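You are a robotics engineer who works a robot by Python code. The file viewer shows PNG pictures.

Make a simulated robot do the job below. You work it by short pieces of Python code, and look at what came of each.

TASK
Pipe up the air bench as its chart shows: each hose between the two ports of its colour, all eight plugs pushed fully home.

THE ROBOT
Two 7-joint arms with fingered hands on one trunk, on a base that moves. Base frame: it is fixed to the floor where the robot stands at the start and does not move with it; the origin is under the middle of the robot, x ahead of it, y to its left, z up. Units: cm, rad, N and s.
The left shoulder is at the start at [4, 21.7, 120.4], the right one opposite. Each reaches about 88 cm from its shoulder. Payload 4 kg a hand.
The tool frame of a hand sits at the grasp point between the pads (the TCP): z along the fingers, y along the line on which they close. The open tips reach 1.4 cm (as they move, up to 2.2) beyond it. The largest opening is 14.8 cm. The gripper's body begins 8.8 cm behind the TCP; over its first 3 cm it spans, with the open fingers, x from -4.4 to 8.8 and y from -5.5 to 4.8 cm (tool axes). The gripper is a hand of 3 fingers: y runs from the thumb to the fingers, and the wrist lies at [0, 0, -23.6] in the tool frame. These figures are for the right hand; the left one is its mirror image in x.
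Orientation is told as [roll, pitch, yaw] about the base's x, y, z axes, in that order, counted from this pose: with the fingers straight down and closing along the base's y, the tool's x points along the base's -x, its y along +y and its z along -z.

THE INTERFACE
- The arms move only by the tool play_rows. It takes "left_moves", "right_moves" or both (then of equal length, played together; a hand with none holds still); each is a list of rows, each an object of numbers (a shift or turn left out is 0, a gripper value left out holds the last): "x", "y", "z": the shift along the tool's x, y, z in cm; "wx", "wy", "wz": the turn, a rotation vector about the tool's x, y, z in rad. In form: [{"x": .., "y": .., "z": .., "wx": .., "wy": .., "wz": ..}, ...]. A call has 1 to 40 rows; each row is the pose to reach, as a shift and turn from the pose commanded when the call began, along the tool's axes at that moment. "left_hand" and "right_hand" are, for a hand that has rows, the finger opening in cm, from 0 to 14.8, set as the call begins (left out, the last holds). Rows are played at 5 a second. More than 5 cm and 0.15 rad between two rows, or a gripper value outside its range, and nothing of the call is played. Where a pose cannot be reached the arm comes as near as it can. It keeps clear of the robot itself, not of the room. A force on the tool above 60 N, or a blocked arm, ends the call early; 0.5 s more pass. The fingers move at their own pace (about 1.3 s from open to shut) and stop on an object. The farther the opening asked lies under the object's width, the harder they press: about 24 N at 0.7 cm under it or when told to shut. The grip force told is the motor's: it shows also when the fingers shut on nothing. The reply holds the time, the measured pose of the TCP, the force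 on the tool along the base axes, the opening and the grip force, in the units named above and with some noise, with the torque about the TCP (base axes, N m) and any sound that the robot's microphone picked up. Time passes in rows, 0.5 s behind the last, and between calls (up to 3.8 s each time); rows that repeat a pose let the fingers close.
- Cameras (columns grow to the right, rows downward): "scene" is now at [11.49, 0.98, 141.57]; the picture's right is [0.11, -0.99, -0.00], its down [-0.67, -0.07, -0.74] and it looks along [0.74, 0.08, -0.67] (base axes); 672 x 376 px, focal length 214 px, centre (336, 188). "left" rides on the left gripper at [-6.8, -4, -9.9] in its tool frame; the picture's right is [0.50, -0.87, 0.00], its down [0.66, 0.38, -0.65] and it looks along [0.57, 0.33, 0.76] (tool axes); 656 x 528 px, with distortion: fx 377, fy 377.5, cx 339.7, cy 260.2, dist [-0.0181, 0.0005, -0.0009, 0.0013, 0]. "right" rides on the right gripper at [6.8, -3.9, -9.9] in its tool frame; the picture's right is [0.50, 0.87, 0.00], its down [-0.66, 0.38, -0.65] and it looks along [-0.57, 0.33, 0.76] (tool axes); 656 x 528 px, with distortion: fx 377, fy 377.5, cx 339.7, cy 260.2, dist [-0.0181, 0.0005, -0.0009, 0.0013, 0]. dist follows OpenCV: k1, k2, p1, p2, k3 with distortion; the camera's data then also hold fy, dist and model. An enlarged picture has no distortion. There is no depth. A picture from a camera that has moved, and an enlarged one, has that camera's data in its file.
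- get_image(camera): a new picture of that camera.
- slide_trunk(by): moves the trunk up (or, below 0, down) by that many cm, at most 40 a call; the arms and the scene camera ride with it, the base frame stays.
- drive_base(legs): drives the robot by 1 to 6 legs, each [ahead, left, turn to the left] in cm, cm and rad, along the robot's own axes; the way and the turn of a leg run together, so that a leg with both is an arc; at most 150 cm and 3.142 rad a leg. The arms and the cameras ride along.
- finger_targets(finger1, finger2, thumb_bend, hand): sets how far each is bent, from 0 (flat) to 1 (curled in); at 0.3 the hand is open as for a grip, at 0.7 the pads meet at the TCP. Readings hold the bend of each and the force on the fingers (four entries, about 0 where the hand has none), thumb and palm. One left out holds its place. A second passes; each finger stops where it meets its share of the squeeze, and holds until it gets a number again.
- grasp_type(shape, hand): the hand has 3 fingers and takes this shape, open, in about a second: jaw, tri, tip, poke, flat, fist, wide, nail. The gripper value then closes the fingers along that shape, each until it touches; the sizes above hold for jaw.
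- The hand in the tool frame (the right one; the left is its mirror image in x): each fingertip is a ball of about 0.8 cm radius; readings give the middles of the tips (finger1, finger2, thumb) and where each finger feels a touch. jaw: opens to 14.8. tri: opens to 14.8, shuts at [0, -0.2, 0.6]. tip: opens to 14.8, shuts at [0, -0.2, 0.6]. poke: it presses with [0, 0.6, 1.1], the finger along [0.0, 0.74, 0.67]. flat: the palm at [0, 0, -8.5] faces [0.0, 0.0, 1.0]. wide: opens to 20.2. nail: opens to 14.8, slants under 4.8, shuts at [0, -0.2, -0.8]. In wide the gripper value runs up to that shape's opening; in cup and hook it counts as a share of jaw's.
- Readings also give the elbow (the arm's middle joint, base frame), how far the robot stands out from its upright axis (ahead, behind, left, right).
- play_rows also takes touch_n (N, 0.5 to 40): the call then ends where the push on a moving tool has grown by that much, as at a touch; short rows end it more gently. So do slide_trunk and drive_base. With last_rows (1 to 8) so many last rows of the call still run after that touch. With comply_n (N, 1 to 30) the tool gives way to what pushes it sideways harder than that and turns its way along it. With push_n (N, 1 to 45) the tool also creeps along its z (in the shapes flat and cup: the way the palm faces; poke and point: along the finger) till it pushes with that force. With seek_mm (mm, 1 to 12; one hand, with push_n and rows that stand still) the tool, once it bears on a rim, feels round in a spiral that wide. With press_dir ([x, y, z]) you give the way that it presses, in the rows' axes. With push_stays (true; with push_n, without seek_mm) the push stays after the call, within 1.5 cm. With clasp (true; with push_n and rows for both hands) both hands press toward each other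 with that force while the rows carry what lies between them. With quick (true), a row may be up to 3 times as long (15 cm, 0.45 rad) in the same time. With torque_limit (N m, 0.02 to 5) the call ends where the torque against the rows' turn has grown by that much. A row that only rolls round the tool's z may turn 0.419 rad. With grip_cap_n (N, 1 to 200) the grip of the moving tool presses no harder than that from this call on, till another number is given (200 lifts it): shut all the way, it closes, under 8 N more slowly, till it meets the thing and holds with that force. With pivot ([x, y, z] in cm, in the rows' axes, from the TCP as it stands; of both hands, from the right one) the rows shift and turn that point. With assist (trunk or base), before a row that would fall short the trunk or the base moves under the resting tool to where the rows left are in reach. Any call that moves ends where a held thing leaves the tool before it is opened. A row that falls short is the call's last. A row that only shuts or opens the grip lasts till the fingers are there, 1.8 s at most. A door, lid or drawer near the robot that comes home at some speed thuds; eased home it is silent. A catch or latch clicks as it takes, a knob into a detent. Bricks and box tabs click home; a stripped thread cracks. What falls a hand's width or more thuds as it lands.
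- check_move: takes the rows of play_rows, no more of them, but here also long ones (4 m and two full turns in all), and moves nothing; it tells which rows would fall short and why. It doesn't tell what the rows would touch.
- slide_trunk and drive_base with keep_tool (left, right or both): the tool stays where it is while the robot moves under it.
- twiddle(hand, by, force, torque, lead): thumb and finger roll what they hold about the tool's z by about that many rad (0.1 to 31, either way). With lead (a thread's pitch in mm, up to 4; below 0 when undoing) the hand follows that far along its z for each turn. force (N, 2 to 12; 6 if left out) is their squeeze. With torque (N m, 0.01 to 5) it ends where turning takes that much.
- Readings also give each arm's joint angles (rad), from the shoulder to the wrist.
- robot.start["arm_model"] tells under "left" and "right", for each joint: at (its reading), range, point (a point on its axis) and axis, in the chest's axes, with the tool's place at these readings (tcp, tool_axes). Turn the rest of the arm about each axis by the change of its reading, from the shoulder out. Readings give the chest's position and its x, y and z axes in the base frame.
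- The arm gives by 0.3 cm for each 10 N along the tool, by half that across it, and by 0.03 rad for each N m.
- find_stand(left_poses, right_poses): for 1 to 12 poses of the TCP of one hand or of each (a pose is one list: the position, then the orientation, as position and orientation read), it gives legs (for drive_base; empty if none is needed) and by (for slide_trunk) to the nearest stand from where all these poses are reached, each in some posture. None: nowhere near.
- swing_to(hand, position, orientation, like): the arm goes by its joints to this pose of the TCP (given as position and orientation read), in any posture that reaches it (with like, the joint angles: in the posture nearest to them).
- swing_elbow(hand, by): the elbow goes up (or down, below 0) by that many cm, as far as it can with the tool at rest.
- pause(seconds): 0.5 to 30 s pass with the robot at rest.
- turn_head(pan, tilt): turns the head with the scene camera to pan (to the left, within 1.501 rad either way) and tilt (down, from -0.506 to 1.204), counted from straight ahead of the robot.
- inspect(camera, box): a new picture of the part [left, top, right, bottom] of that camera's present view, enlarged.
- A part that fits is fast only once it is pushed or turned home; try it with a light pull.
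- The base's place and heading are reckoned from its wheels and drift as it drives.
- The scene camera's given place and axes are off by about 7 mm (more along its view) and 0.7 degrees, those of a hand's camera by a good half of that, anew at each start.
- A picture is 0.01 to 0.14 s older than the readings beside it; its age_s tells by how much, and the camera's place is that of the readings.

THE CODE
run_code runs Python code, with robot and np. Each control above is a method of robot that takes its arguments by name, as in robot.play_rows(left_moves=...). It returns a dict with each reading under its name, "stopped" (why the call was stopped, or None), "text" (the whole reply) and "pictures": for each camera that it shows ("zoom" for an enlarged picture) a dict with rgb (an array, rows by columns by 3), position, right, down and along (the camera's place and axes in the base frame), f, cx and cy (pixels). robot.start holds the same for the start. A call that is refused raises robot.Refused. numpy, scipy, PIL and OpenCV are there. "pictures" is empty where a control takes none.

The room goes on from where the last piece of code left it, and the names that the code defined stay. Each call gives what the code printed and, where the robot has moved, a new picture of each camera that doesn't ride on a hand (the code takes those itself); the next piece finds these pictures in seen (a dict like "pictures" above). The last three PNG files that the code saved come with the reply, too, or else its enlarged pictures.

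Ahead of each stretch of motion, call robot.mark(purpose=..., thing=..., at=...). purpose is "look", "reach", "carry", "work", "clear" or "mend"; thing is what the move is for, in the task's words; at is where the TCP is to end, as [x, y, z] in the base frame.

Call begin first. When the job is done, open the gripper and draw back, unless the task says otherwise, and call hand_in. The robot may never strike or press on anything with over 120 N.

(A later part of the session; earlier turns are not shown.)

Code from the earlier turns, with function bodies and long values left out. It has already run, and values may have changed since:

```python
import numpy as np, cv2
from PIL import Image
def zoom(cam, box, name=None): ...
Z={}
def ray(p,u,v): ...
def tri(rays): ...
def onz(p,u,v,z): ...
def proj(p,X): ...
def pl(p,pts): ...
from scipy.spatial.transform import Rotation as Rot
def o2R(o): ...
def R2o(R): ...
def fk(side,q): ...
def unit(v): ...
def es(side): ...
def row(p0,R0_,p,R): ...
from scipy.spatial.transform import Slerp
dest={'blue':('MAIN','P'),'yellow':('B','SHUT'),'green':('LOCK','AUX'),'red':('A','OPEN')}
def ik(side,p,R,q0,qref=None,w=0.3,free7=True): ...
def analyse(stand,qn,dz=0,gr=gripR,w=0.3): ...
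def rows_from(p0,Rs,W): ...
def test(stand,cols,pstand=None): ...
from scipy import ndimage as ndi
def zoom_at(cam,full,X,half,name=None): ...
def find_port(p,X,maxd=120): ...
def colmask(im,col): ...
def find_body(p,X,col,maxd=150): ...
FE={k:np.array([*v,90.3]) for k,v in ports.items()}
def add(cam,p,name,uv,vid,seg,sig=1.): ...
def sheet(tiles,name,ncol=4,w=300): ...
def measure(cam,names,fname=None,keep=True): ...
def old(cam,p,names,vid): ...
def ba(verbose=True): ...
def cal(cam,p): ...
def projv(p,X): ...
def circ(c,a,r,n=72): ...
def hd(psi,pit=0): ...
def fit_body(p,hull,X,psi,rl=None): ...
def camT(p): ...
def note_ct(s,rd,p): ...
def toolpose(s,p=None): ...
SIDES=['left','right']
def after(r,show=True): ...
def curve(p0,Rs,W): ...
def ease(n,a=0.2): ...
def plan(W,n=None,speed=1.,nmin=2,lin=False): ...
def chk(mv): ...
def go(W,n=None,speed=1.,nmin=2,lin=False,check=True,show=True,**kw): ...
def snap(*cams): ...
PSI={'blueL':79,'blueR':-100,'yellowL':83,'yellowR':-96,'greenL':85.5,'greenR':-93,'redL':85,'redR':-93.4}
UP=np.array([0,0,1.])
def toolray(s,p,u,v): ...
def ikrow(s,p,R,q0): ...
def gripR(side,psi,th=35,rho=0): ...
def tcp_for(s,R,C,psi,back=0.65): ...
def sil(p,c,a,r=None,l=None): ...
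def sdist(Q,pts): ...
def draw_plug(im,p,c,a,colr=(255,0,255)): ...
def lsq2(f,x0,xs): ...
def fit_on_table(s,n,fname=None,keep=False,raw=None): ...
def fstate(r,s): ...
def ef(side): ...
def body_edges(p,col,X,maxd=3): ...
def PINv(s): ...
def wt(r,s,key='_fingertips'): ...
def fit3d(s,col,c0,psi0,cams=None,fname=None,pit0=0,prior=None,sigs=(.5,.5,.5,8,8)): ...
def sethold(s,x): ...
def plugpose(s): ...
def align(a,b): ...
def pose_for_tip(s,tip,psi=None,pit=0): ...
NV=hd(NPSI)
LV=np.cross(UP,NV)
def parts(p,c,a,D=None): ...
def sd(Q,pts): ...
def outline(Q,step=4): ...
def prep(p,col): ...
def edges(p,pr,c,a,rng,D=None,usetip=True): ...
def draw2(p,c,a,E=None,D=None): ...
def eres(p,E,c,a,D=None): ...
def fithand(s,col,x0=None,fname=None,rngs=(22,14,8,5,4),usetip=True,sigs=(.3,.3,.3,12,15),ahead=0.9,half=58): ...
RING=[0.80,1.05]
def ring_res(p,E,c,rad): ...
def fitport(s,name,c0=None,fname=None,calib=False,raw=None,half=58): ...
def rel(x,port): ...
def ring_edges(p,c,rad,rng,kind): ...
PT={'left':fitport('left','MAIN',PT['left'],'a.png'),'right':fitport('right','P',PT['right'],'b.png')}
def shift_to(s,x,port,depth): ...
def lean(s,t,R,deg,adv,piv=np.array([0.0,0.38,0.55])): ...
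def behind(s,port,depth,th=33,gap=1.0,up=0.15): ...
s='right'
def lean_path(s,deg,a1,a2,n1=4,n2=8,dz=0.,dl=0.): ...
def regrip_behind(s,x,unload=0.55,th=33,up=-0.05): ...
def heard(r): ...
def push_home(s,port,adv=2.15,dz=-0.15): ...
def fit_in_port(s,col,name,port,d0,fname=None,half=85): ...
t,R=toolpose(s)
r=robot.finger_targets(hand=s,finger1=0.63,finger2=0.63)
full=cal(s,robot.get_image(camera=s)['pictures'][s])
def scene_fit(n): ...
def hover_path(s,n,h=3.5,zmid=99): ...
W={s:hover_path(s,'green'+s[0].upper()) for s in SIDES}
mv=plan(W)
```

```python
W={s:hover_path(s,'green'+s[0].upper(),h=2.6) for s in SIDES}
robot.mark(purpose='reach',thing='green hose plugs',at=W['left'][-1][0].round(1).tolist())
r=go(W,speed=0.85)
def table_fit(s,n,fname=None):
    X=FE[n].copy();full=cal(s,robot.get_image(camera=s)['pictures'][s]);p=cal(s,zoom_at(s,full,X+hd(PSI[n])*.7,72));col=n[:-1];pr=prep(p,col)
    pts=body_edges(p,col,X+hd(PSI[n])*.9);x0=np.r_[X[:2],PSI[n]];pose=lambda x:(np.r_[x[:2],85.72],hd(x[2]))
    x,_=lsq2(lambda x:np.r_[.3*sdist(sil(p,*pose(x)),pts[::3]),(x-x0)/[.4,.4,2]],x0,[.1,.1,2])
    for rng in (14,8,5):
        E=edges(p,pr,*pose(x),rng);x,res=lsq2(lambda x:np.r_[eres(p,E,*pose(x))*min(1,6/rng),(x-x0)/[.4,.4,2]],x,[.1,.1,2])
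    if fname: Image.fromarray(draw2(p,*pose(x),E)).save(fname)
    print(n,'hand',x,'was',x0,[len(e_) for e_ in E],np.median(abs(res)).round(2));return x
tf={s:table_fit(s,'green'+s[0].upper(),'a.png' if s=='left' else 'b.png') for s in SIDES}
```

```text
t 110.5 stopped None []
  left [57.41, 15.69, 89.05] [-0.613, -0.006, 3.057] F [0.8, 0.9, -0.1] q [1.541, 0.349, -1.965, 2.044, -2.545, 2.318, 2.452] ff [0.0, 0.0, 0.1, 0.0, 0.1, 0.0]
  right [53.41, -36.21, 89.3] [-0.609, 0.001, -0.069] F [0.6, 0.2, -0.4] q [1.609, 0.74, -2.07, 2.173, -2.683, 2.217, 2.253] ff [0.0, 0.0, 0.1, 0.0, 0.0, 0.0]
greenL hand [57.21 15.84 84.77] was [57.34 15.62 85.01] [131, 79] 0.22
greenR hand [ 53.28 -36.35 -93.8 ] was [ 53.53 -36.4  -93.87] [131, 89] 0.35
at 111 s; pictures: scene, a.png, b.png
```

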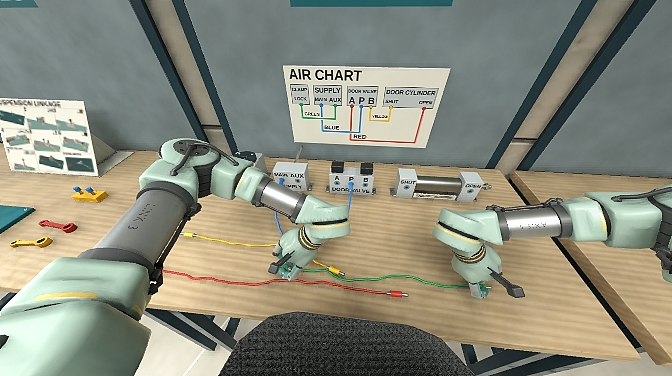

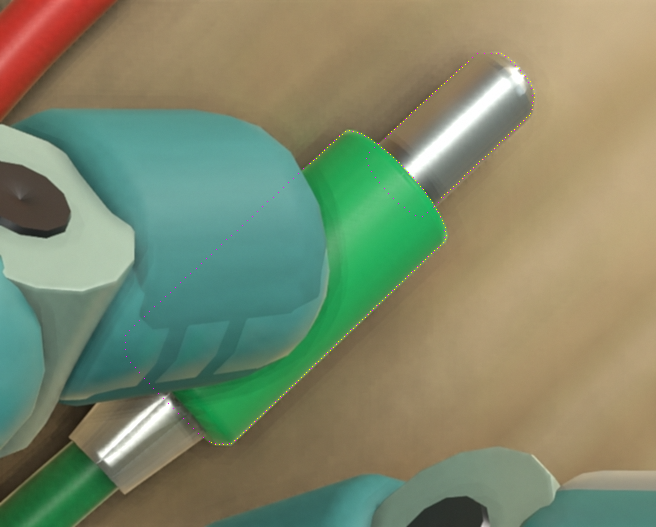

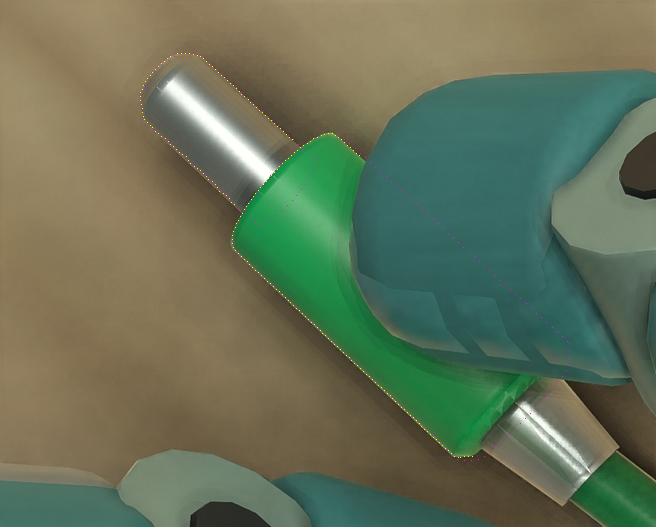

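```python
def descend(col,tf,back=0.45):
    TG={}
    for s in tf:
        n=col+s[0].upper();FE[n][:2]=tf[s][:2];PSI[n]=tf[s][2];R=gripR(s,PSI[n]);TG[s]=(tcp_for(s,R,FE[n],PSI[n],back=back),R)
    r=go({s:[(TG[s][0]+UP*1.5,TG[s][1]),(TG[s][0]+UP*0.05,TG[s][1])] for s in tf},n=8,touch_n=3.0,show=False);print(r['stopped'])
    for s in tf: fstate(r,s);print('  tgt',TG[s][0],toolpose(s)[0],wt(r,s),wt(r,s,'_touch'))
    return r,TG
for s in SIDES: r=robot.finger_targets(hand=s,finger1=0.648,finger2=0.648)
r,TG=descend('green',tf)
tf={s:table_fit(s,'green'+s[0].upper(),'a.png' if s=='left' else 'b.png') for s in SIDES}
```

```text
stopped in row 8 (left hand): the force on the tool changed by as much as was asked; the commanded pose now lies on the row's line, as far along as the tool got
left bend [0.64, 0.64, 0.89] tips [[-1.64, 1.03, 0.43], [1.61, 1.01, 0.58], [0.0, 1.9, -1.8]] ff [2.1, 2.5, 0.0, 0.1, 0.0, 0.0] grip 2.8 touch [[-1.14, 1.42, 1.41], [1.24, 1.29, 1.48], None] F [1.5, 1.6, 4.3]
  tgt [57.19 15.63 86.64] [57.41 15.63 87.08] [[55.73, 15.19, 86.13], [58.97, 14.99, 86.03], [57.18, 13.05, 87.47]] [[56.25, 15.38, 85.11], [58.63, 15.31, 85.13], None]
right bend [0.64, 0.64, 0.89] tips [[1.64, 1.01, 0.58], [-1.65, 0.9, 0.59], [-0.05, 2.0, -1.81]] ff [0.0, 0.1, 0.0, 0.0, 0.0, 0.1] grip 0.1 touch None F [-0.4, -0.2, 0.8]
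  tgt [ 53.29 -36.13  86.64] [ 53.09 -36.1   87.31] [[51.49, -35.49, 86.26], [54.76, -35.81, 86.31], [53.32, -33.43, 87.64]] []
greenL hand [57.41 15.9  84.87] was [57.21 15.84 84.77] [147, 88] 0.25
greenR hand [ 53.08 -36.5  -94.65] was [ 53.28 -36.35 -93.8 ] [180, 97] 0.33
at 115 s; pictures: scene, a.png, b.png
```

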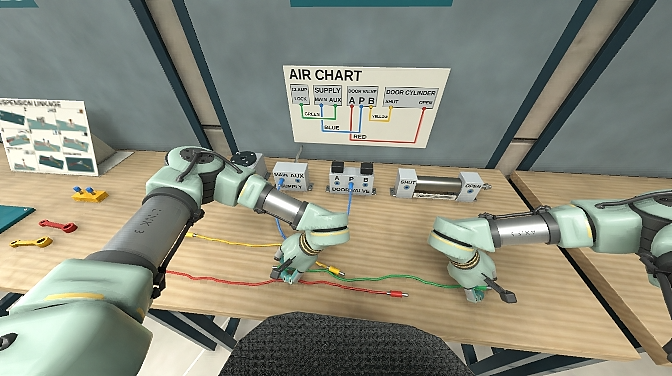

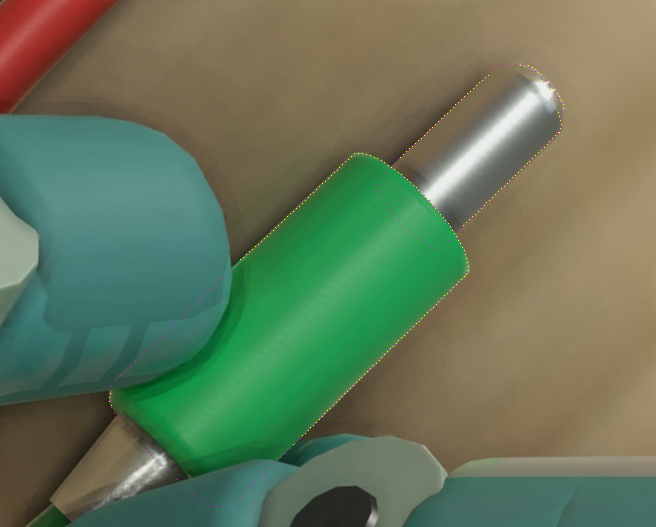

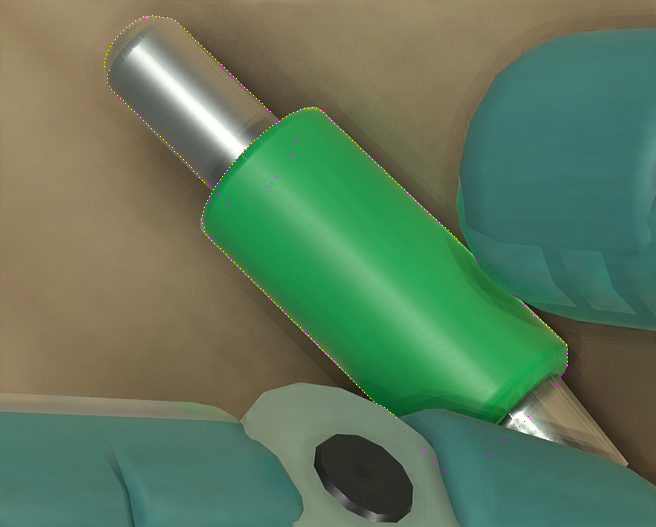

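```python
def touch_down(s,d=0.6):
    t,R=toolpose(s);r=go({s:[(t-UP*d,R)]},n=4,lin=True,touch_n=3.0,show=False);print(r['stopped']);fstate(r,s);return r
def pinch_angle(r,s):
    T=np.array(wt(r,s)[:2]);C=wt(r,s,'_touch')
    if len(C)<2 or C[0] is None or C[1] is None: return None
    C=np.array(C[:2]);return 'spacing',np.linalg.norm(T[0]-T[1]).round(2),np.linalg.norm(C[0]-C[1]).round(2),'z',T[:,2].mean().round(2),C[:,2].mean().round(2)
r=touch_down('right')
for s in SIDES:
    r=robot.finger_targets(hand=s,finger1=0.85,finger2=0.85);after(r,False);fstate(r,s);print(pinch_angle(r,s))
for s in SIDES:
    t,R=toolpose(s);n='green'+s[0].upper()
    x=fithand(s,'green',np.r_[FE[n][:2]+hd(PSI[n])[:2]*.2,85.85,PSI[n],0],'a.png' if s=='left' else 'b.png');sethold(s,x)
```

```text
stopped in row 4 (right hand): the force on the tool changed by as much as was asked; the commanded pose now lies on the row's line, as far along as the tool got
right bend [0.64, 0.64, 0.9] tips [[1.77, 0.98, 0.57], [-1.6, 0.99, 0.64], [-0.05, 2.0, -1.81]] ff [1.6, 2.5, 0.0, 0.0, 0.1, 0.0] grip 1.6 touch [[1.25, 1.36, 1.51], [-1.18, 1.3, 1.49], None] F [0.0, 0.0, 4.0]
left bend [0.72, 0.75, 0.93] tips [[-0.53, 0.37, 0.03], [0.26, -0.24, -0.27], [0.03, 2.0, -2.36]] ff [0.0, 0.1, 0.1, 0.0, 0.0, 0.1] grip 0.0 touch None F [0.3, -0.3, -0.9]
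None
right bend [0.67, 0.68, 0.89] tips [[1.32, 0.61, 0.44], [-1.16, 0.38, 0.49], [-0.01, 1.89, -2.13]] ff [4.5, 4.2, 0.0, 0.0, 0.0, 0.0] grip 4.1 touch [[0.65, 0.6, 0.7], [-0.61, 0.55, 0.75], None] F [-0.5, -0.4, -0.1]
('spacing', np.float64(2.49), np.float64(1.26), 'z', np.float64(86.18), np.float64(85.93))
left plug [57.23 16.04 85.85 84.77  0.  ] tip [57.5  19.02 85.85] in tool [-0.12  0.28  1.24] [-0.   -0.82  0.57] n [0, 0] med 0.0
right plug [ 53.01 -36.42  85.64 -96.01   2.66] tip [ 52.7  -39.4   85.78] in tool [0.22 0.42 1.19] [ 0.04 -0.84  0.54] n [140, 98] med 0.22
at 119 s; pictures: scene, a.png, b.png
```

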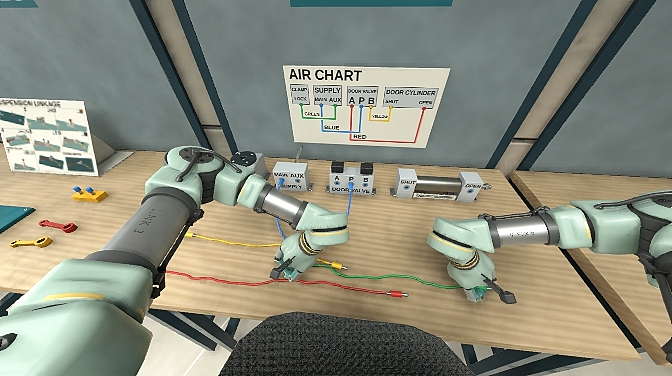

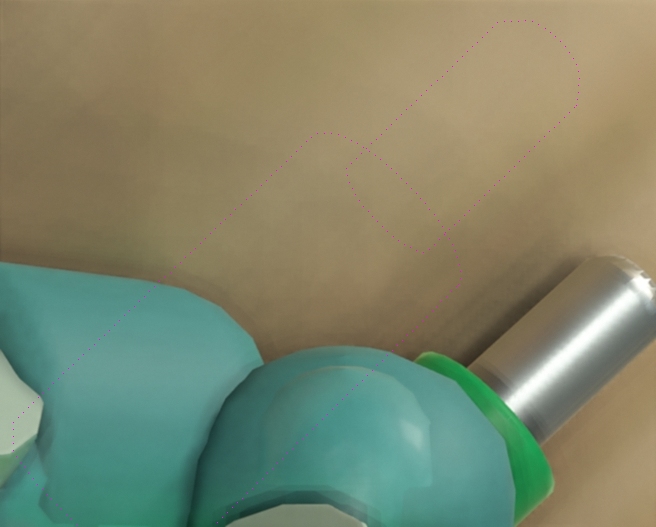

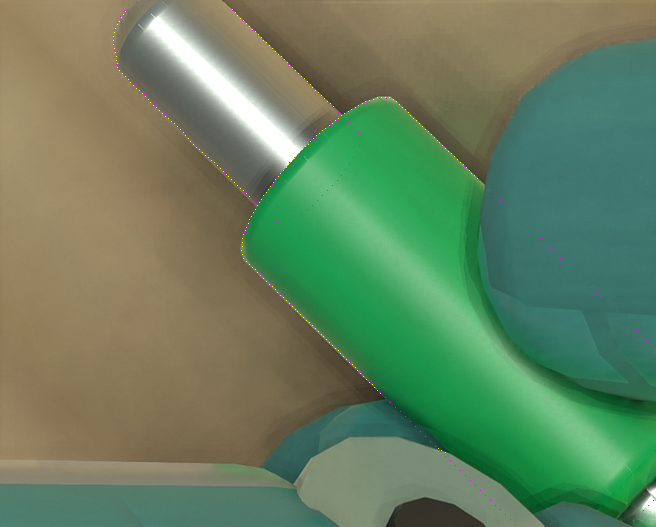

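```python
s='left';t,R=toolpose(s);robot.mark(purpose='mend',thing='green hose left plug',at=(t+[1,0,0]).round(1).tolist())
r=go({s:[(t+UP*1.7+np.array([0.8,0,0]),R)]},n=3,show=False)
r=robot.finger_targets(hand=s,finger1=0.635,finger2=0.635);after(r,False);fstate(r,s);fstate(r,'right')
FE['greenL'][:2]=[58.6,15.7]
pc=snap('left');tl=table_fit(s,'greenL','a.png');zoom('scene',[255,235,385,308],'b.png');None
```

```text
left bend [0.63, 0.63, 0.9] tips [[-1.75, 1.13, 0.61], [1.8, 1.0, 0.55], [0.03, 1.94, -1.79]] ff [0.1, 0.1, 0.0, 0.0, 0.0, 0.0] grip 0.0 touch None F [0.3, -0.4, 0.0]
right bend [0.67, 0.68, 0.9] tips [[1.32, 0.61, 0.44], [-1.16, 0.38, 0.49], [-0.01, 1.89, -2.13]] ff [4.4, 4.2, 0.0, 0.1, 0.0, 0.1] grip 4.4 touch [[0.61, 0.6, 0.67], [-0.67, 0.6, 0.69], None] F [-0.1, -0.3, 0.8]
greenL hand [59.23 15.71 81.96] was [58.6  15.7  84.77] [164, 81] 0.23
at 122 s; pictures: scene, left.png, a.png, b.png
```

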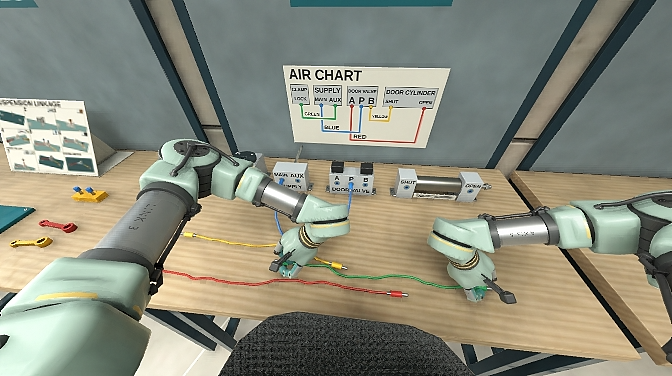

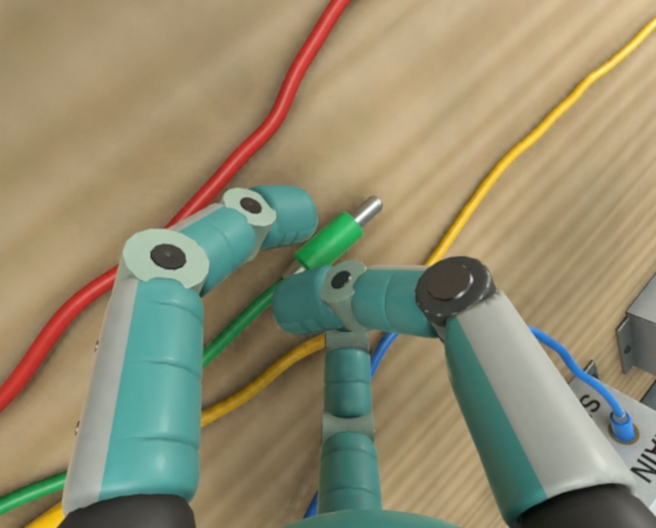

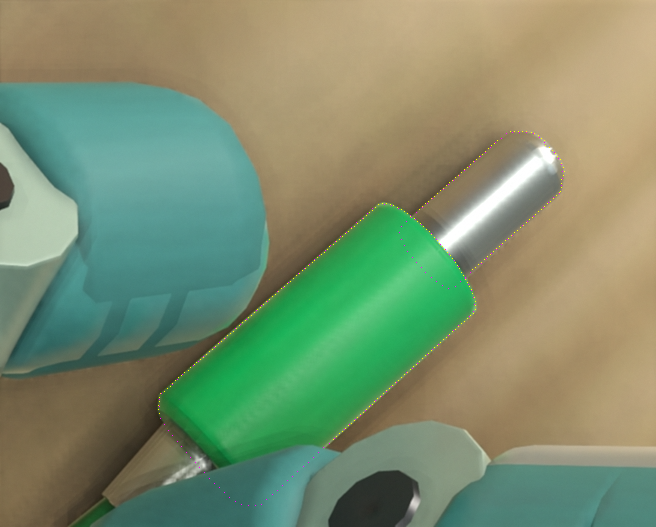

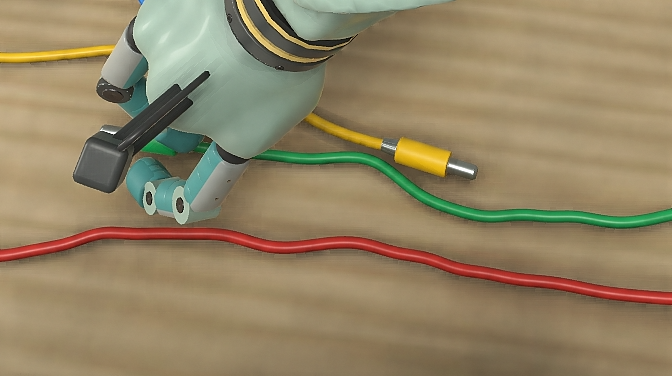

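```python
def descend(col,tf,back=0.4,n=7):
    TG={}
    for s in tf:
        n_=col+s[0].upper();FE[n_][:2]=tf[s][:2];PSI[n_]=tf[s][2];R=gripR(s,PSI[n_]);TG[s]=(tcp_for(s,R,FE[n_],PSI[n_],back=back),R)
    W={}
    for s in tf:
        t,R=toolpose(s);p,Rg=TG[s];z1=max(p[2]+1.5,min(t[2]-0.3,p[2]+1.8));zs=[z1]+list(np.linspace(p[2]+0.9,p[2]+0.0,5))
        W[s+'_moves']=rows_from(t,R,[((t+np.r_[p[:2],z1])/2,Slerp([0,1],Rot.from_matrix([R,Rg]))(.5).as_matrix())]+[(np.r_[p[:2],z],Rg) for z in zs])
    r=after(robot.play_rows(**W,touch_n=1.5),False);print(r['stopped'])
    for s in tf: fstate(r,s);print('  tgt',TG[s][0],toolpose(s)[0],wt(r,s),wt(r,s,'_touch'))
    return r,TG
r,TG=descend('green',{'left':tl})
tl=table_fit('left','greenL','a.png')
```

```text
stopped in row 7 (left hand): the force on the tool changed by as much as was asked; the commanded pose now lies on the row's line, as far along as the tool got
left bend [0.63, 0.63, 0.89] tips [[-1.75, 1.13, 0.61], [1.84, 1.11, 0.51], [0.03, 1.94, -1.79]] ff [0.5, 1.1, 0.1, 0.0, 0.0, 0.0] grip 0.7 touch [[-1.45, 1.37, 1.52], [1.4, 1.39, 1.48], None] F [0.8, 1.0, -0.3]
  tgt [59.21 15.55 86.64] [59.33 15.45 87.03] [[57.52, 15.13, 85.88], [61.07, 14.58, 85.98], [58.99, 12.86, 87.39]] [[57.86, 15.41, 85.0], [60.68, 14.97, 85.02], None]
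greenL hand [59.2  15.6  81.87] was [59.23 15.71 81.96] [160, 89] 0.36
at 124 s; pictures: scene, a.png
```

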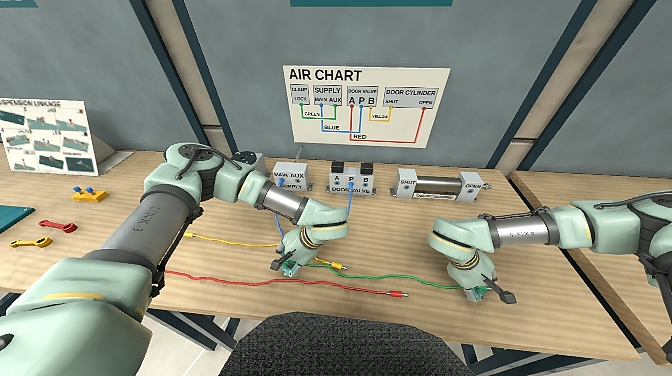

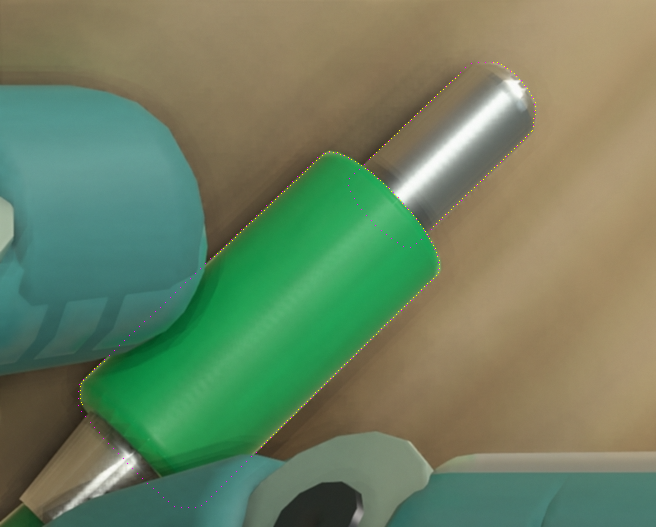

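```python
def offcentre(s,x,r):
    T=np.array(wt(r,s)[:2]).mean(0);t,R=toolpose(s);L=np.cross(UP,hd(x[2]));return (np.r_[x[:2],0]-t)@L,L
d,L=offcentre('left',tl,r);print(d)
t,R=toolpose('left');r=go({'left':[(t+L*d+UP*0.03,R)]},n=1,lin=True,show=False);fstate(r,'left')
s='left'
r=robot.finger_targets(hand=s,finger1=0.85,finger2=0.85);after(r,False);fstate(r,s);print(pinch_angle(r,s))
if min(r[s+'_finger forces'][:2])>1.5:
    for s in SIDES:
        r=robot.finger_targets(hand=s,finger1=0.85,finger2=0.85);after(r,False);fstate(r,s);print(pinch_angle(r,s))
    for s in SIDES:
        n='green'+s[0].upper();t,R=toolpose(s)
        x=fithand(s,'green',np.r_[t+R@np.array([0.1,0.2,1.05]),PSI[n],2],'a.png' if s=='left' else 'b.png');sethold(s,x)
```

```text
0.1501134487692073
left bend [0.63, 0.64, 0.9] tips [[-1.73, 1.12, 0.45], [1.81, 0.98, 0.48], [0.03, 1.94, -1.79]] ff [0.0, 0.0, 0.0, 0.0, 0.0, 0.0] grip 0.1 touch None F [0.5, 0.9, -0.6]
left bend [0.7, 0.7, 0.92] tips [[-1.1, 0.22, 0.29], [1.04, 0.23, 0.28], [0.0, 1.86, -2.15]] ff [8.9, 9.0, 0.1, 0.0, 0.1, 0.1] grip 8.6 touch [[-0.65, 0.37, 0.76], [0.56, 0.4, 0.79], None] F [-0.7, -0.6, 0.1]
('spacing', np.float64(2.14), np.float64(1.21), 'z', np.float64(86.79), np.float64(86.3))
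left bend [0.71, 0.71, 0.89] tips [[-1.16, 0.03, 0.19], [1.2, -0.01, 0.15], [0.03, 1.99, -2.23]] ff [10.1, 10.2, 0.0, 0.0, 0.0, 0.0] grip 9.8 touch [[-0.52, 0.21, 0.74], [0.51, 0.27, 0.82], None] F [-1.3, -1.7, 0.5]
('spacing', np.float64(2.36), np.float64(1.04), 'z', np.float64(87.0), np.float64(86.37))
right bend [0.69, 0.7, 0.92] tips [[1.11, 0.24, 0.43], [-1.16, 0.05, 0.33], [-0.09, 1.91, -2.1]] ff [8.2, 7.8, 0.0, 0.0, 0.0, 0.0] grip 7.6 touch [[0.7, 0.19, 0.56], [-0.64, 0.15, 0.54], None] F [-0.6, 1.0, 0.1]
('spacing', np.float64(2.28), np.float64(1.35), 'z', np.float64(86.46), np.float64(86.3))
left plug [59.44 16.26 86.15 83.58  6.41] tip [59.77 19.22 86.49] in tool [0.12 0.02 1.2 ] [-0.03 -0.88  0.48] n [151, 108] med 0.38
right plug [ 53.03 -36.6   85.91 -96.78   4.13] tip [ 52.68 -39.56  86.13] in tool [0.21 0.1  1.07] [ 0.05 -0.86  0.52] n [133, 99] med 0.24
at 129 s; pictures: scene, a.png, b.png
```

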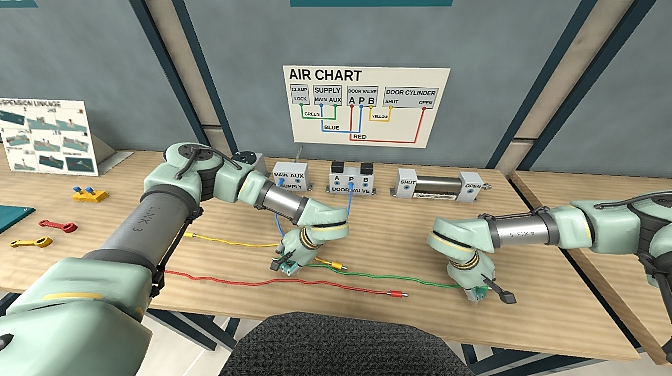

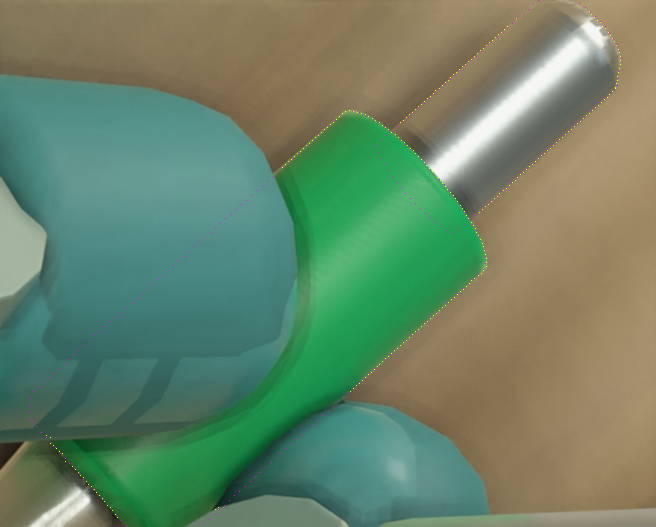

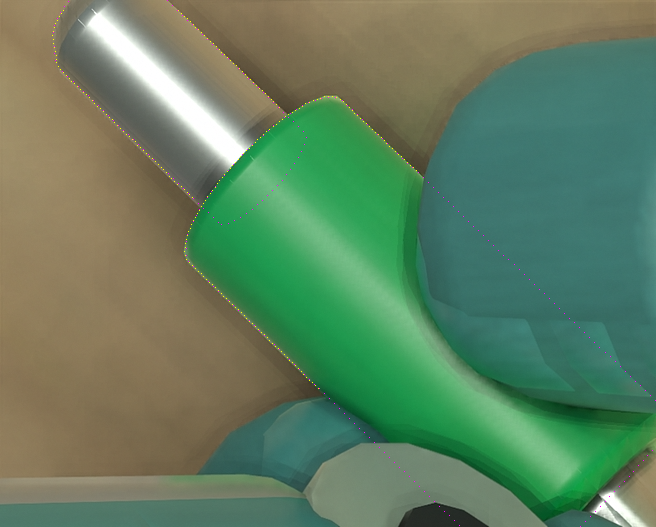

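```python
W={}
for s in SIDES:
    t,R=toolpose(s);sg=-1 if s=='left' else 1
    W[s]=[(t+UP*3+LV*sg*0.3,R),(t+UP*10+LV*sg*1.0,R)]
robot.mark(purpose='carry',thing='green hose',at=(FE['LOCK']-NV*6+UP*3).round(1).tolist())
r=go(W,n=7,show=False);print(r['stopped'])
for s in SIDES: fstate(r,s)
ok=all(min(r[s+'_finger forces'][:2])>3 for s in SIDES)
if ok:
    r=robot.drive_base(legs=[[-0.3,23,0]]);after(r);print(r['robot x, y, heading'])
    for s in SIDES: fstate(r,s)
    xs={s:fithand(s,'green',None,'a.png' if s=='left' else 'b.png',half=66) for s in SIDES}
```

```text
None
left bend [0.71, 0.71, 0.9] tips [[-1.16, 0.03, 0.19], [1.2, -0.01, 0.15], [0.03, 1.99, -2.23]] ff [10.2, 10.1, 0.1, 0.0, 0.1, 0.0] grip 9.9 touch [[-0.58, 0.13, 0.81], [0.64, 0.23, 0.8], None] F [-0.3, -0.3, 0.4]
right bend [0.69, 0.7, 0.93] tips [[1.11, 0.24, 0.43], [-1.16, 0.05, 0.33], [-0.09, 1.91, -2.1]] ff [8.2, 7.7, 0.1, 0.0, 0.1, 0.0] grip 7.8 touch [[0.73, 0.29, 0.55], [-0.62, 0.2, 0.5], None] F [0.1, 0.3, 0.3]
t 133.4 stopped None []
  left [60.61, 37.22, 97.21] [-0.611, 0.0, 3.007] F [0.5, -0.5, -0.3] q [1.73, 0.344, -1.908, 2.061, -2.423, 2.37, 2.32] ff [10.1, 10.2, 0.1, 0.0, 0.0, 0.1]
  right [54.96, -12.32, 96.91] [-0.614, 0.002, -0.062] F [-0.4, 0.1, -0.4] q [1.815, 0.716, -2.059, 2.248, -2.519, 2.29, 2.224] ff [8.0, 7.5, 0.0, 0.0, 0.0, 0.2]
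[19.48, 22.88, -0.081]
left bend [0.71, 0.71, 0.92] tips [[-1.16, 0.03, 0.19], [1.2, -0.01, 0.15], [0.03, 1.99, -2.23]] ff [10.1, 10.2, 0.1, 0.0, 0.0, 0.1] grip 10.1 touch [[-0.57, 0.2, 0.79], [0.61, 0.21, 0.78], None] F [0.5, -0.5, -0.3]
right bend [0.69, 0.7, 0.91] tips [[1.11, 0.24, 0.43], [-1.16, 0.05, 0.33], [-0.09, 1.91, -2.1]] ff [8.0, 7.5, 0.0, 0.0, 0.0, 0.2] grip 8.0 touch [[0.62, 0.24, 0.59], [-0.56, 0.14, 0.53], None] F [-0.4, 0.1, -0.4]
left plug [60.82 37.74 96.25 83.3   8.53] tip [61.17 40.68 96.69] in tool [0.07 0.   1.12] [-0.02 -0.89  0.45] n [113, 117] med 0.22
right plug [ 54.74 -12.99  95.9  -96.16   8.45] tip [ 54.43 -15.93  96.34] in tool [0.19 0.07 1.11] [ 0.05 -0.89  0.45] n [144, 122] med 0.12
at 133 s; pictures: scene, a.png, b.png
```

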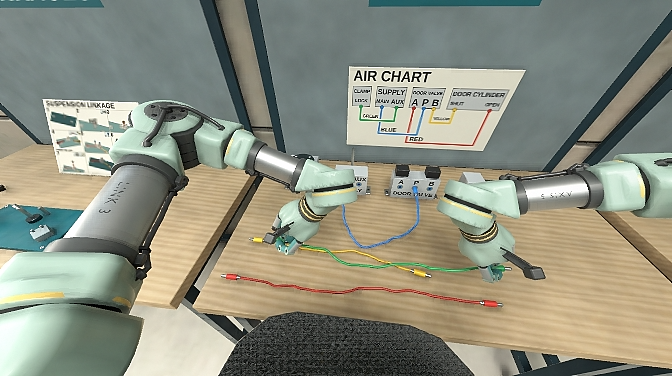

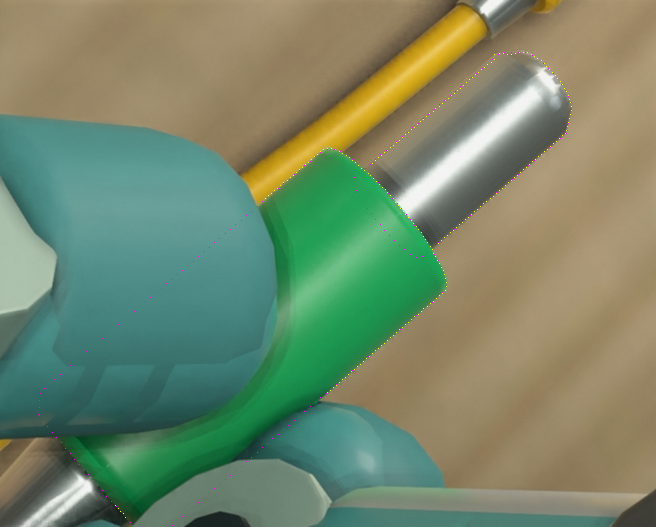

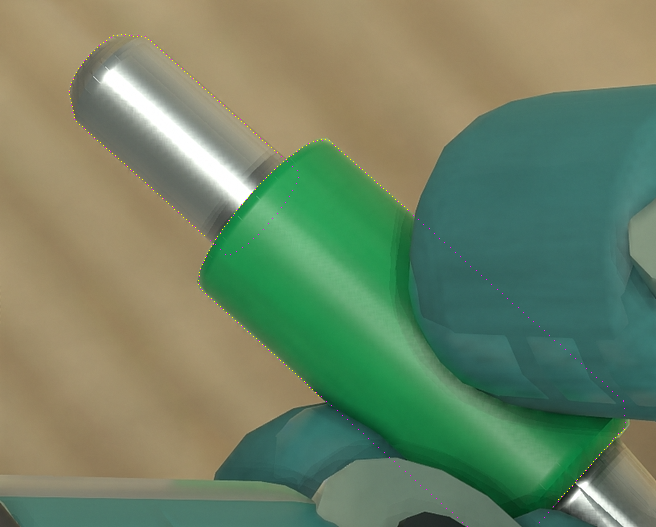

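```python
for s in SIDES: sethold(s,xs[s])
def register(names):
    full,m=measure('scene',names,'a.png',keep=False);D=[]
    for n,(p,e) in m.items():
        X=onz(cal('scene',p),*e[0],FE[n][2]);D.append((n,FE[n][:2].copy(),X[:2]-FE[n][:2]));print(n,D[-1][2])
    return D
D=register(['A','B','redL','redR','OPEN','SHUT','AUX','LOCK'])
```

```text
A [-0.01  0.14]
B [-0.04  0.09]
redL [-0.1   0.36]
redR [-0.11 -0.23]
AUX [-0.04  0.04]
at 133 s; pictures: a.png
```

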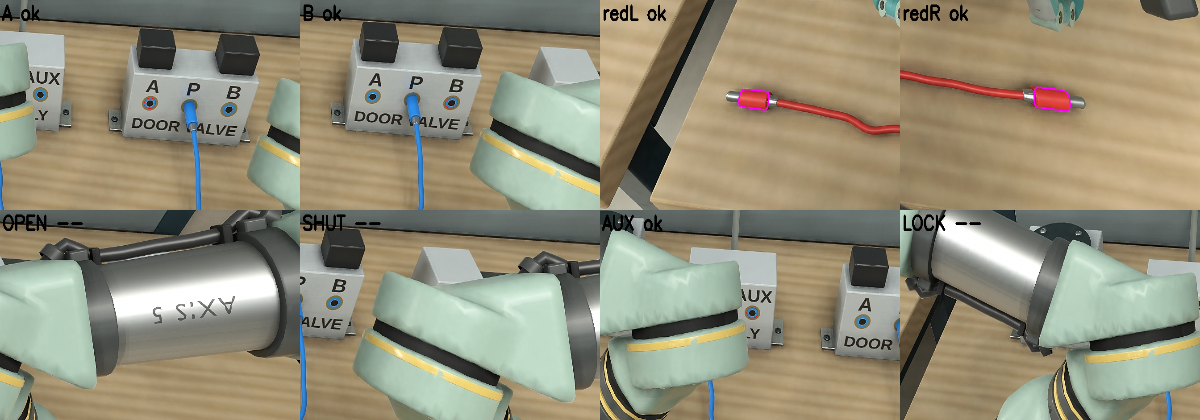

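```python
def carry_path(s,port,zmid=101,stand=3.5,up=1.5,pit=8,inward=0):
    t,R=toolpose(s);pe,Re=pose_for_tip(s,FE[port]-NV*stand+UP*up,pit=pit);sl=Slerp([0,1],Rot.from_matrix([R,Re]))
    p1=(0.5*t+0.5*pe)*[1,1,0]+UP*zmid+LV*inward;p2=(0.08*t+0.92*pe)*[1,1,0]+UP*(zmid-3.5)
    return [(p1,sl(0.55).as_matrix()),(p2,sl(0.95).as_matrix()),(pe,Re)]
W={'left':carry_path('left','LOCK'),'right':carry_path('right','AUX',inward=2)}
robot.mark(purpose='carry',thing='green hose',at=W['left'][-1][0].round(1).tolist())
r=go(W,speed=0.7)
for s in SIDES: fstate(r,s)
pc=snap('left','right')
xs={s:fithand(s,'green',None,'a.png' if s=='left' else 'b.png',half=66) for s in SIDES}
PT={s:fitport(s,n) for s,n in zip(SIDES,dest['green'])}
for s in SIDES: print(rel(xs[s],PT[s]))
```

```text
t 139.4 stopped None []
  left [83.75, 38.71, 92.38] [-0.605, -0.004, 1.479] F [-0.7, 0.6, -0.1] q [1.674, 0.682, -2.005, 1.77, -2.522, 1.143, 1.059] ff [10.4, 10.5, 0.0, 0.0, 0.1, 0.1]
  right [82.33, 16.9, 92.25] [-0.607, 0.009, 1.542] F [-1.1, 0.1, 0.1] q [1.609, 0.197, -1.913, 1.552, -2.559, 1.349, 1.155] ff [8.0, 7.3, 0.0, 0.1, 0.0, 0.0]
left bend [0.71, 0.71, 0.91] tips [[-1.16, 0.03, 0.19], [1.08, -0.01, 0.09], [0.03, 1.99, -2.23]] ff [10.4, 10.5, 0.0, 0.0, 0.1, 0.1] grip 10.6 touch [[-0.65, 0.07, 0.81], [0.61, 0.09, 0.75], None] F [-0.7, 0.6, -0.1]
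right bend [0.69, 0.7, 0.93] tips [[1.11, 0.24, 0.43], [-1.16, 0.05, 0.33], [-0.09, 1.91, -2.1]] ff [8.0, 7.3, 0.0, 0.1, 0.0, 0.0] grip 7.6 touch [[0.68, 0.29, 0.51], [-0.62, 0.2, 0.61], None] F [-1.1, 0.1, 0.1]
left plug [84.18 38.44 91.52 -4.57 11.61] tip [87.1  38.2  92.12] in tool [ 0.06 -0.04  1.05] [-0.01 -0.92  0.39] n [113, 122] med 0.19
right plug [82.81 16.65 91.28 -4.22  9.  ] tip [85.76 16.43 91.74] in tool [0.19 0.06 1.11] [ 0.05 -0.9   0.43] n [132, 123] med 0.21
left LOCK [90.723, 37.852, 90.357, 0.802, 1.053] n [120, 120] med 0.44
right AUX [89.247, 15.98, 90.233, 0.802, 1.053] n [120, 120] med 0.29
[-3.63  0.09  1.76 -0.47 11.61]
[-3.51  0.2   1.51 -0.12  9.  ]
at 139 s; pictures: scene, right.png, a.png, b.png
```

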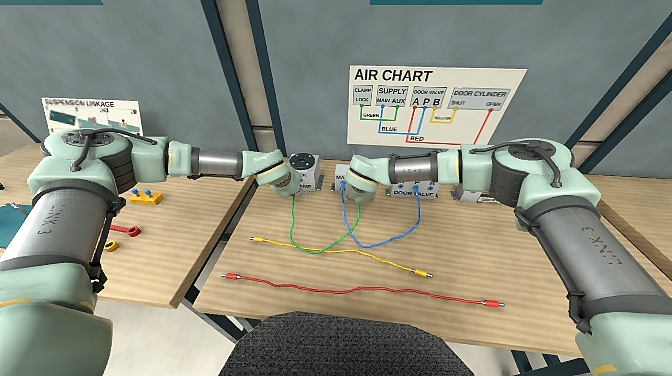

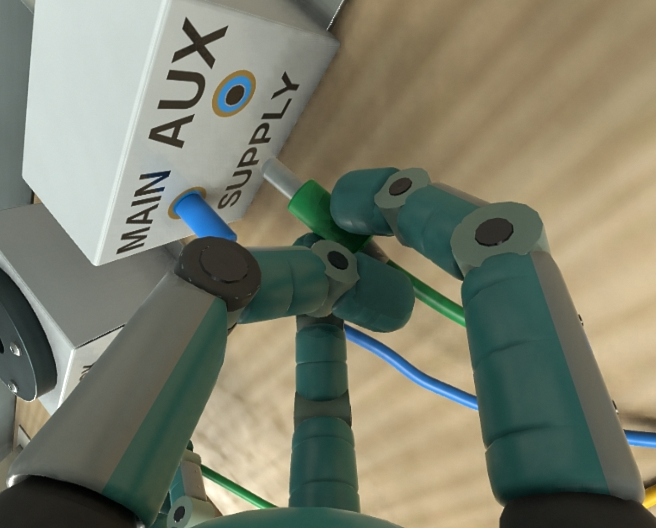

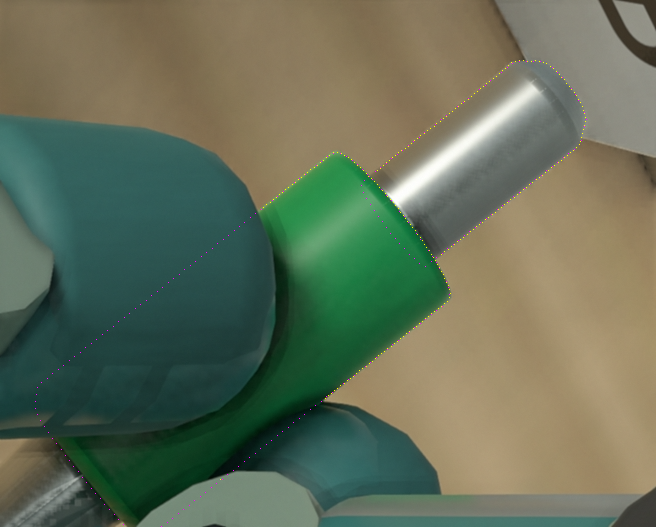

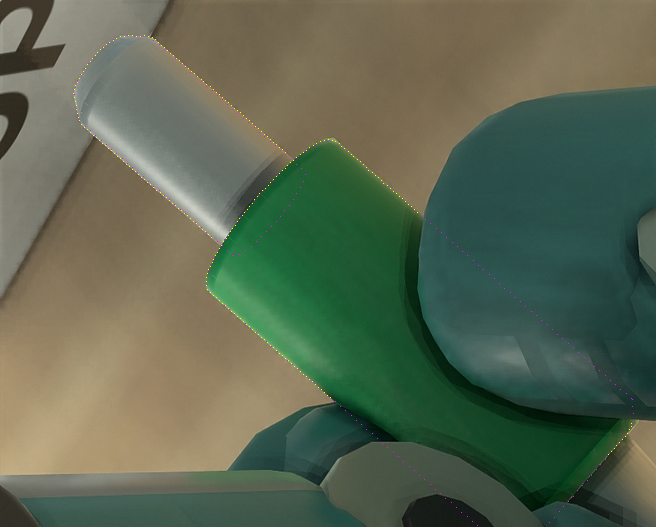

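```python
def near(col,names,stand=1.0,pit=0.5):
    global xs
    for s in names: sethold(s,xs[s])
    W={s:[pose_for_tip(s,PT[s]-NV*stand,pit=pit)] for s in names}
    r=go(W,nmin=6,show=False);print(r['stopped'])
    for s in names:
        fstate(r,s);xs[s]=fithand(s,col,None,'a.png' if s=='left' else 'b.png',ahead=1.4,half=68);PT[s]=fitport(s,names[s],PT[s]);print('   REL',rel(xs[s],PT[s]),'tilt',np.degrees(np.arcsin(toolpose(s)[1][:,2]@NV)).round(1))
    return r
r=near('green',dict(zip(SIDES,dest['green'])))
```

```text
None
left bend [0.71, 0.71, 0.89] tips [[-1.16, 0.03, 0.19], [1.03, -0.04, 0.15], [0.03, 1.99, -2.23]] ff [10.4, 10.5, 0.1, 0.0, 0.0, 0.1] grip 10.4 touch [[-0.64, 0.07, 0.74], [0.65, 0.12, 0.78], None] F [0.8, 0.2, 0.5]
left plug [86.95 38.02 90.37 -4.07  1.48] tip [89.94 37.81 90.45] in tool [ 0.06 -0.04  1.04] [-0.01 -0.93  0.37] n [107, 110] med 0.17
left LOCK [90.723, 37.852, 90.357, 0.802, 1.053] n [0, 0] med 0.0
   REL [-0.78 -0.1   0.09  0.03  1.48] tilt 23.5
right bend [0.69, 0.7, 0.91] tips [[1.11, 0.24, 0.43], [-1.16, 0.05, 0.33], [-0.09, 1.91, -2.1]] ff [8.0, 7.4, 0.0, 0.0, 0.1, 0.0] grip 8.1 touch [[0.67, 0.31, 0.53], [-0.58, 0.2, 0.48], None] F [-1.2, 0.4, -1.1]
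right plug [85.24 16.1  90.35 -3.9   1.28] tip [88.22 15.89 90.41] in tool [0.22 0.05 1.05] [ 0.05 -0.9   0.42] n [117, 121] med 0.25
right AUX [89.248, 15.995, 90.257, 0.802, 1.053] n [120, 120] med 0.24
   REL [-1.02 -0.18  0.16  0.21  1.28] tilt 26.3
at 142 s; pictures: scene, a.png, b.png
```

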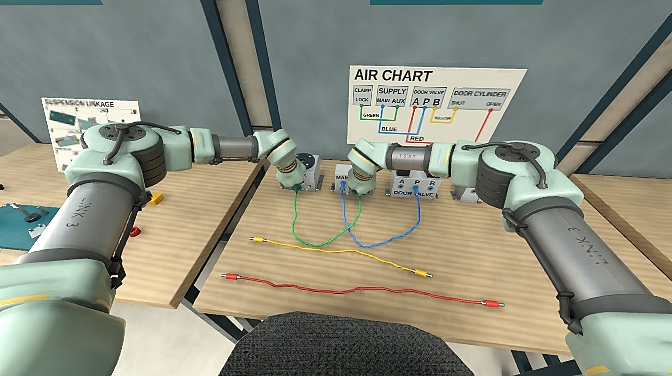

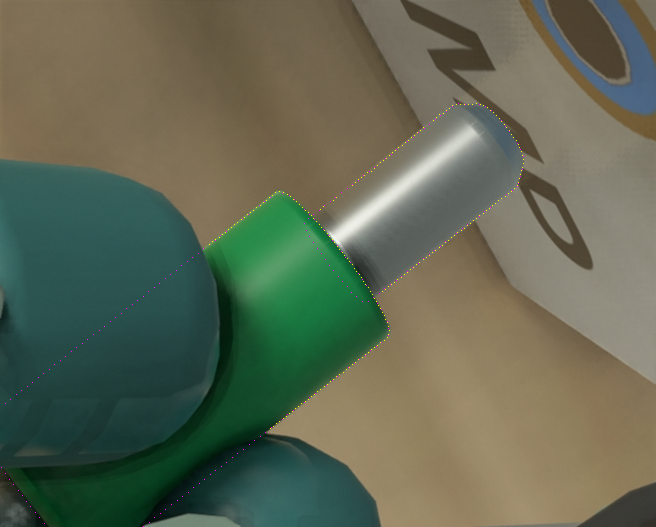

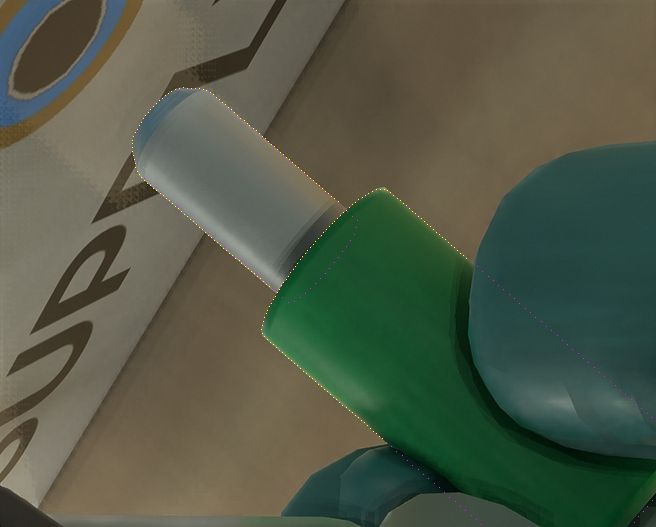

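```python
def coarse_port(p,c0,rng=70):
    g=cv2.GaussianBlur(p['rgb'],(0,0),2).astype(np.float32);ch=g[...,0]-g[...,2];t=np.linspace(0,2*np.pi,60,endpoint=False)
    ring=lambda rad:projv(p,c0+rad*(np.outer(np.cos(t),LV)+np.outer(np.sin(t),UP)))
    A,B=ring(0.66),ring(0.93);d=np.arange(-rng,rng+1,2);D=np.stack(np.meshgrid(d,d),-1).reshape(-1,2)
    samp=lambda Q:ndi.map_coordinates(ch,[(Q[None]+D[:,None])[...,1],(Q[None]+D[:,None])[...,0]],order=0,mode='nearest')
    sc=np.clip(samp(B)-samp(A),-20,60).mean(1);return projv(p,c0)+D[sc.argmax()],sc.max()
def fitport(s,name,c0=None,fname=None,raw=None,half=58):
    c0=np.array(FE[name] if c0 is None else c0,float)
    if raw is None:
        full=cal(s,robot.get_image(camera=s)['pictures'][s]);raw=zoom_at(s,full,c0,half)
    p=cal(s,raw);uv,sc=coarse_port(p,c0);o,d=ray(p,*uv);x=o+d*((c0-o)@d)
    for rng in (10,6,4):
        E=[ring_edges(p,x,RING[k],rng,k) for k in (0,1)]
        x,res=lsq2(lambda x:np.r_[ring_res(p,E[0],x,RING[0]),ring_res(p,E[1],x,RING[1]),(x-c0)/0.5],x,[.1,.1,.1])
    if fname:
        im=p['rgb'].copy()
        for e_ in E:
            for q in e_: cv2.circle(im,tuple(np.round(q).astype(int).tolist()),0,(255,0,255),-1)
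        Image.fromarray(im).save(fname)
    print(s,name,np.round(x,3).tolist(),'n',[len(e_) for e_ in E],'med',np.median(abs(res)).round(2),'score',round(float(sc)));return x
PT['left']=fitport('left','LOCK',PT['left'],'a.png');print(rel(xs['left'],PT['left']))
```

```text
left LOCK [90.953, 37.918, 90.34] n [120, 120] med 0.71 score 60
[-1.01 -0.18  0.11  0.03  1.48]
at 142 s; pictures: a.png
```

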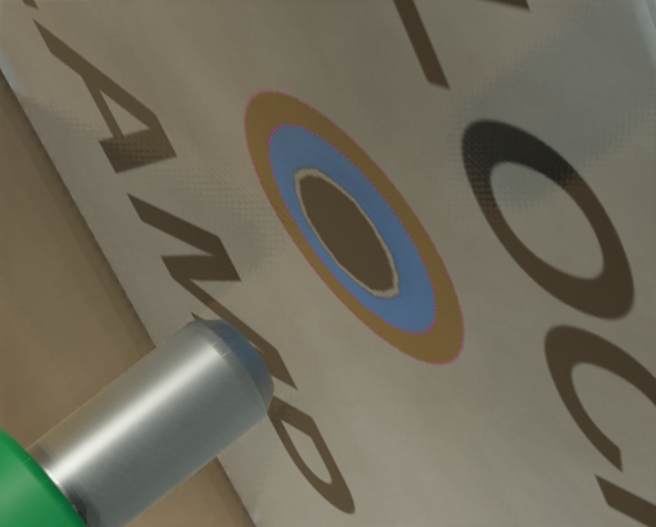

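```python
def feed(s,col,name,depth=0.62):
    x=xs[s];sethold(s,x);t,R=toolpose(s);robot.mark(purpose='work',thing=f'{col} plug into {name}',at=shift_to(s,x,PT[s],1.5)[0].round(1).tolist())
    a=shift_to(s,x,PT[s],-0.5)[0];b=shift_to(s,x,PT[s],depth)[0]
    mv={s+'_moves':rows_from(t,R,[((t+a)/2,R),(a,R)]+[(a+(b-a)*k/5,R) for k in range(1,6)])}
    p_rel=R.T@(PT[s]-t)
    r=after(robot.play_rows(**mv,touch_n=2.5),False);fstate(r,s);print(r['stopped'])
    PT[s]=fitport(s,name,PT[s]);xs[s]=fithand(s,col,None,'a.png',rngs=(12,8,5,4),ahead=1.4,half=68,usetip=False,sigs=(.1,.1,.1,2,2));print('   REL',rel(xs[s],PT[s]));return r
r=feed('left','green','LOCK')
```

```text
left bend [0.71, 0.71, 0.91] tips [[-1.16, 0.03, 0.19], [1.09, 0.01, 0.07], [0.03, 1.99, -2.23]] ff [10.5, 10.5, 0.0, 0.0, 0.0, 0.0] grip 10.6 touch [[-0.6, 0.18, 0.75], [0.67, 0.09, 0.87], None] F [0.0, 1.0, -0.4]
stopped in row 7 (left hand): the force on the tool changed by as much as was asked; the commanded pose now lies on the row's line, as far along as the tool got
left LOCK [91.016, 37.765, 90.326] n [85, 90] med 0.74 score 50
left plug [88.44 37.87 90.33 -1.6   1.23] tip [91.43 37.79 90.4 ] in tool [ 0.06 -0.02  1.03] [-0.05 -0.93  0.37] n [108, 0] med 0.09
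   REL [0.41 0.05 0.07 2.5  1.23]
at 144 s; pictures: scene, a.png
```

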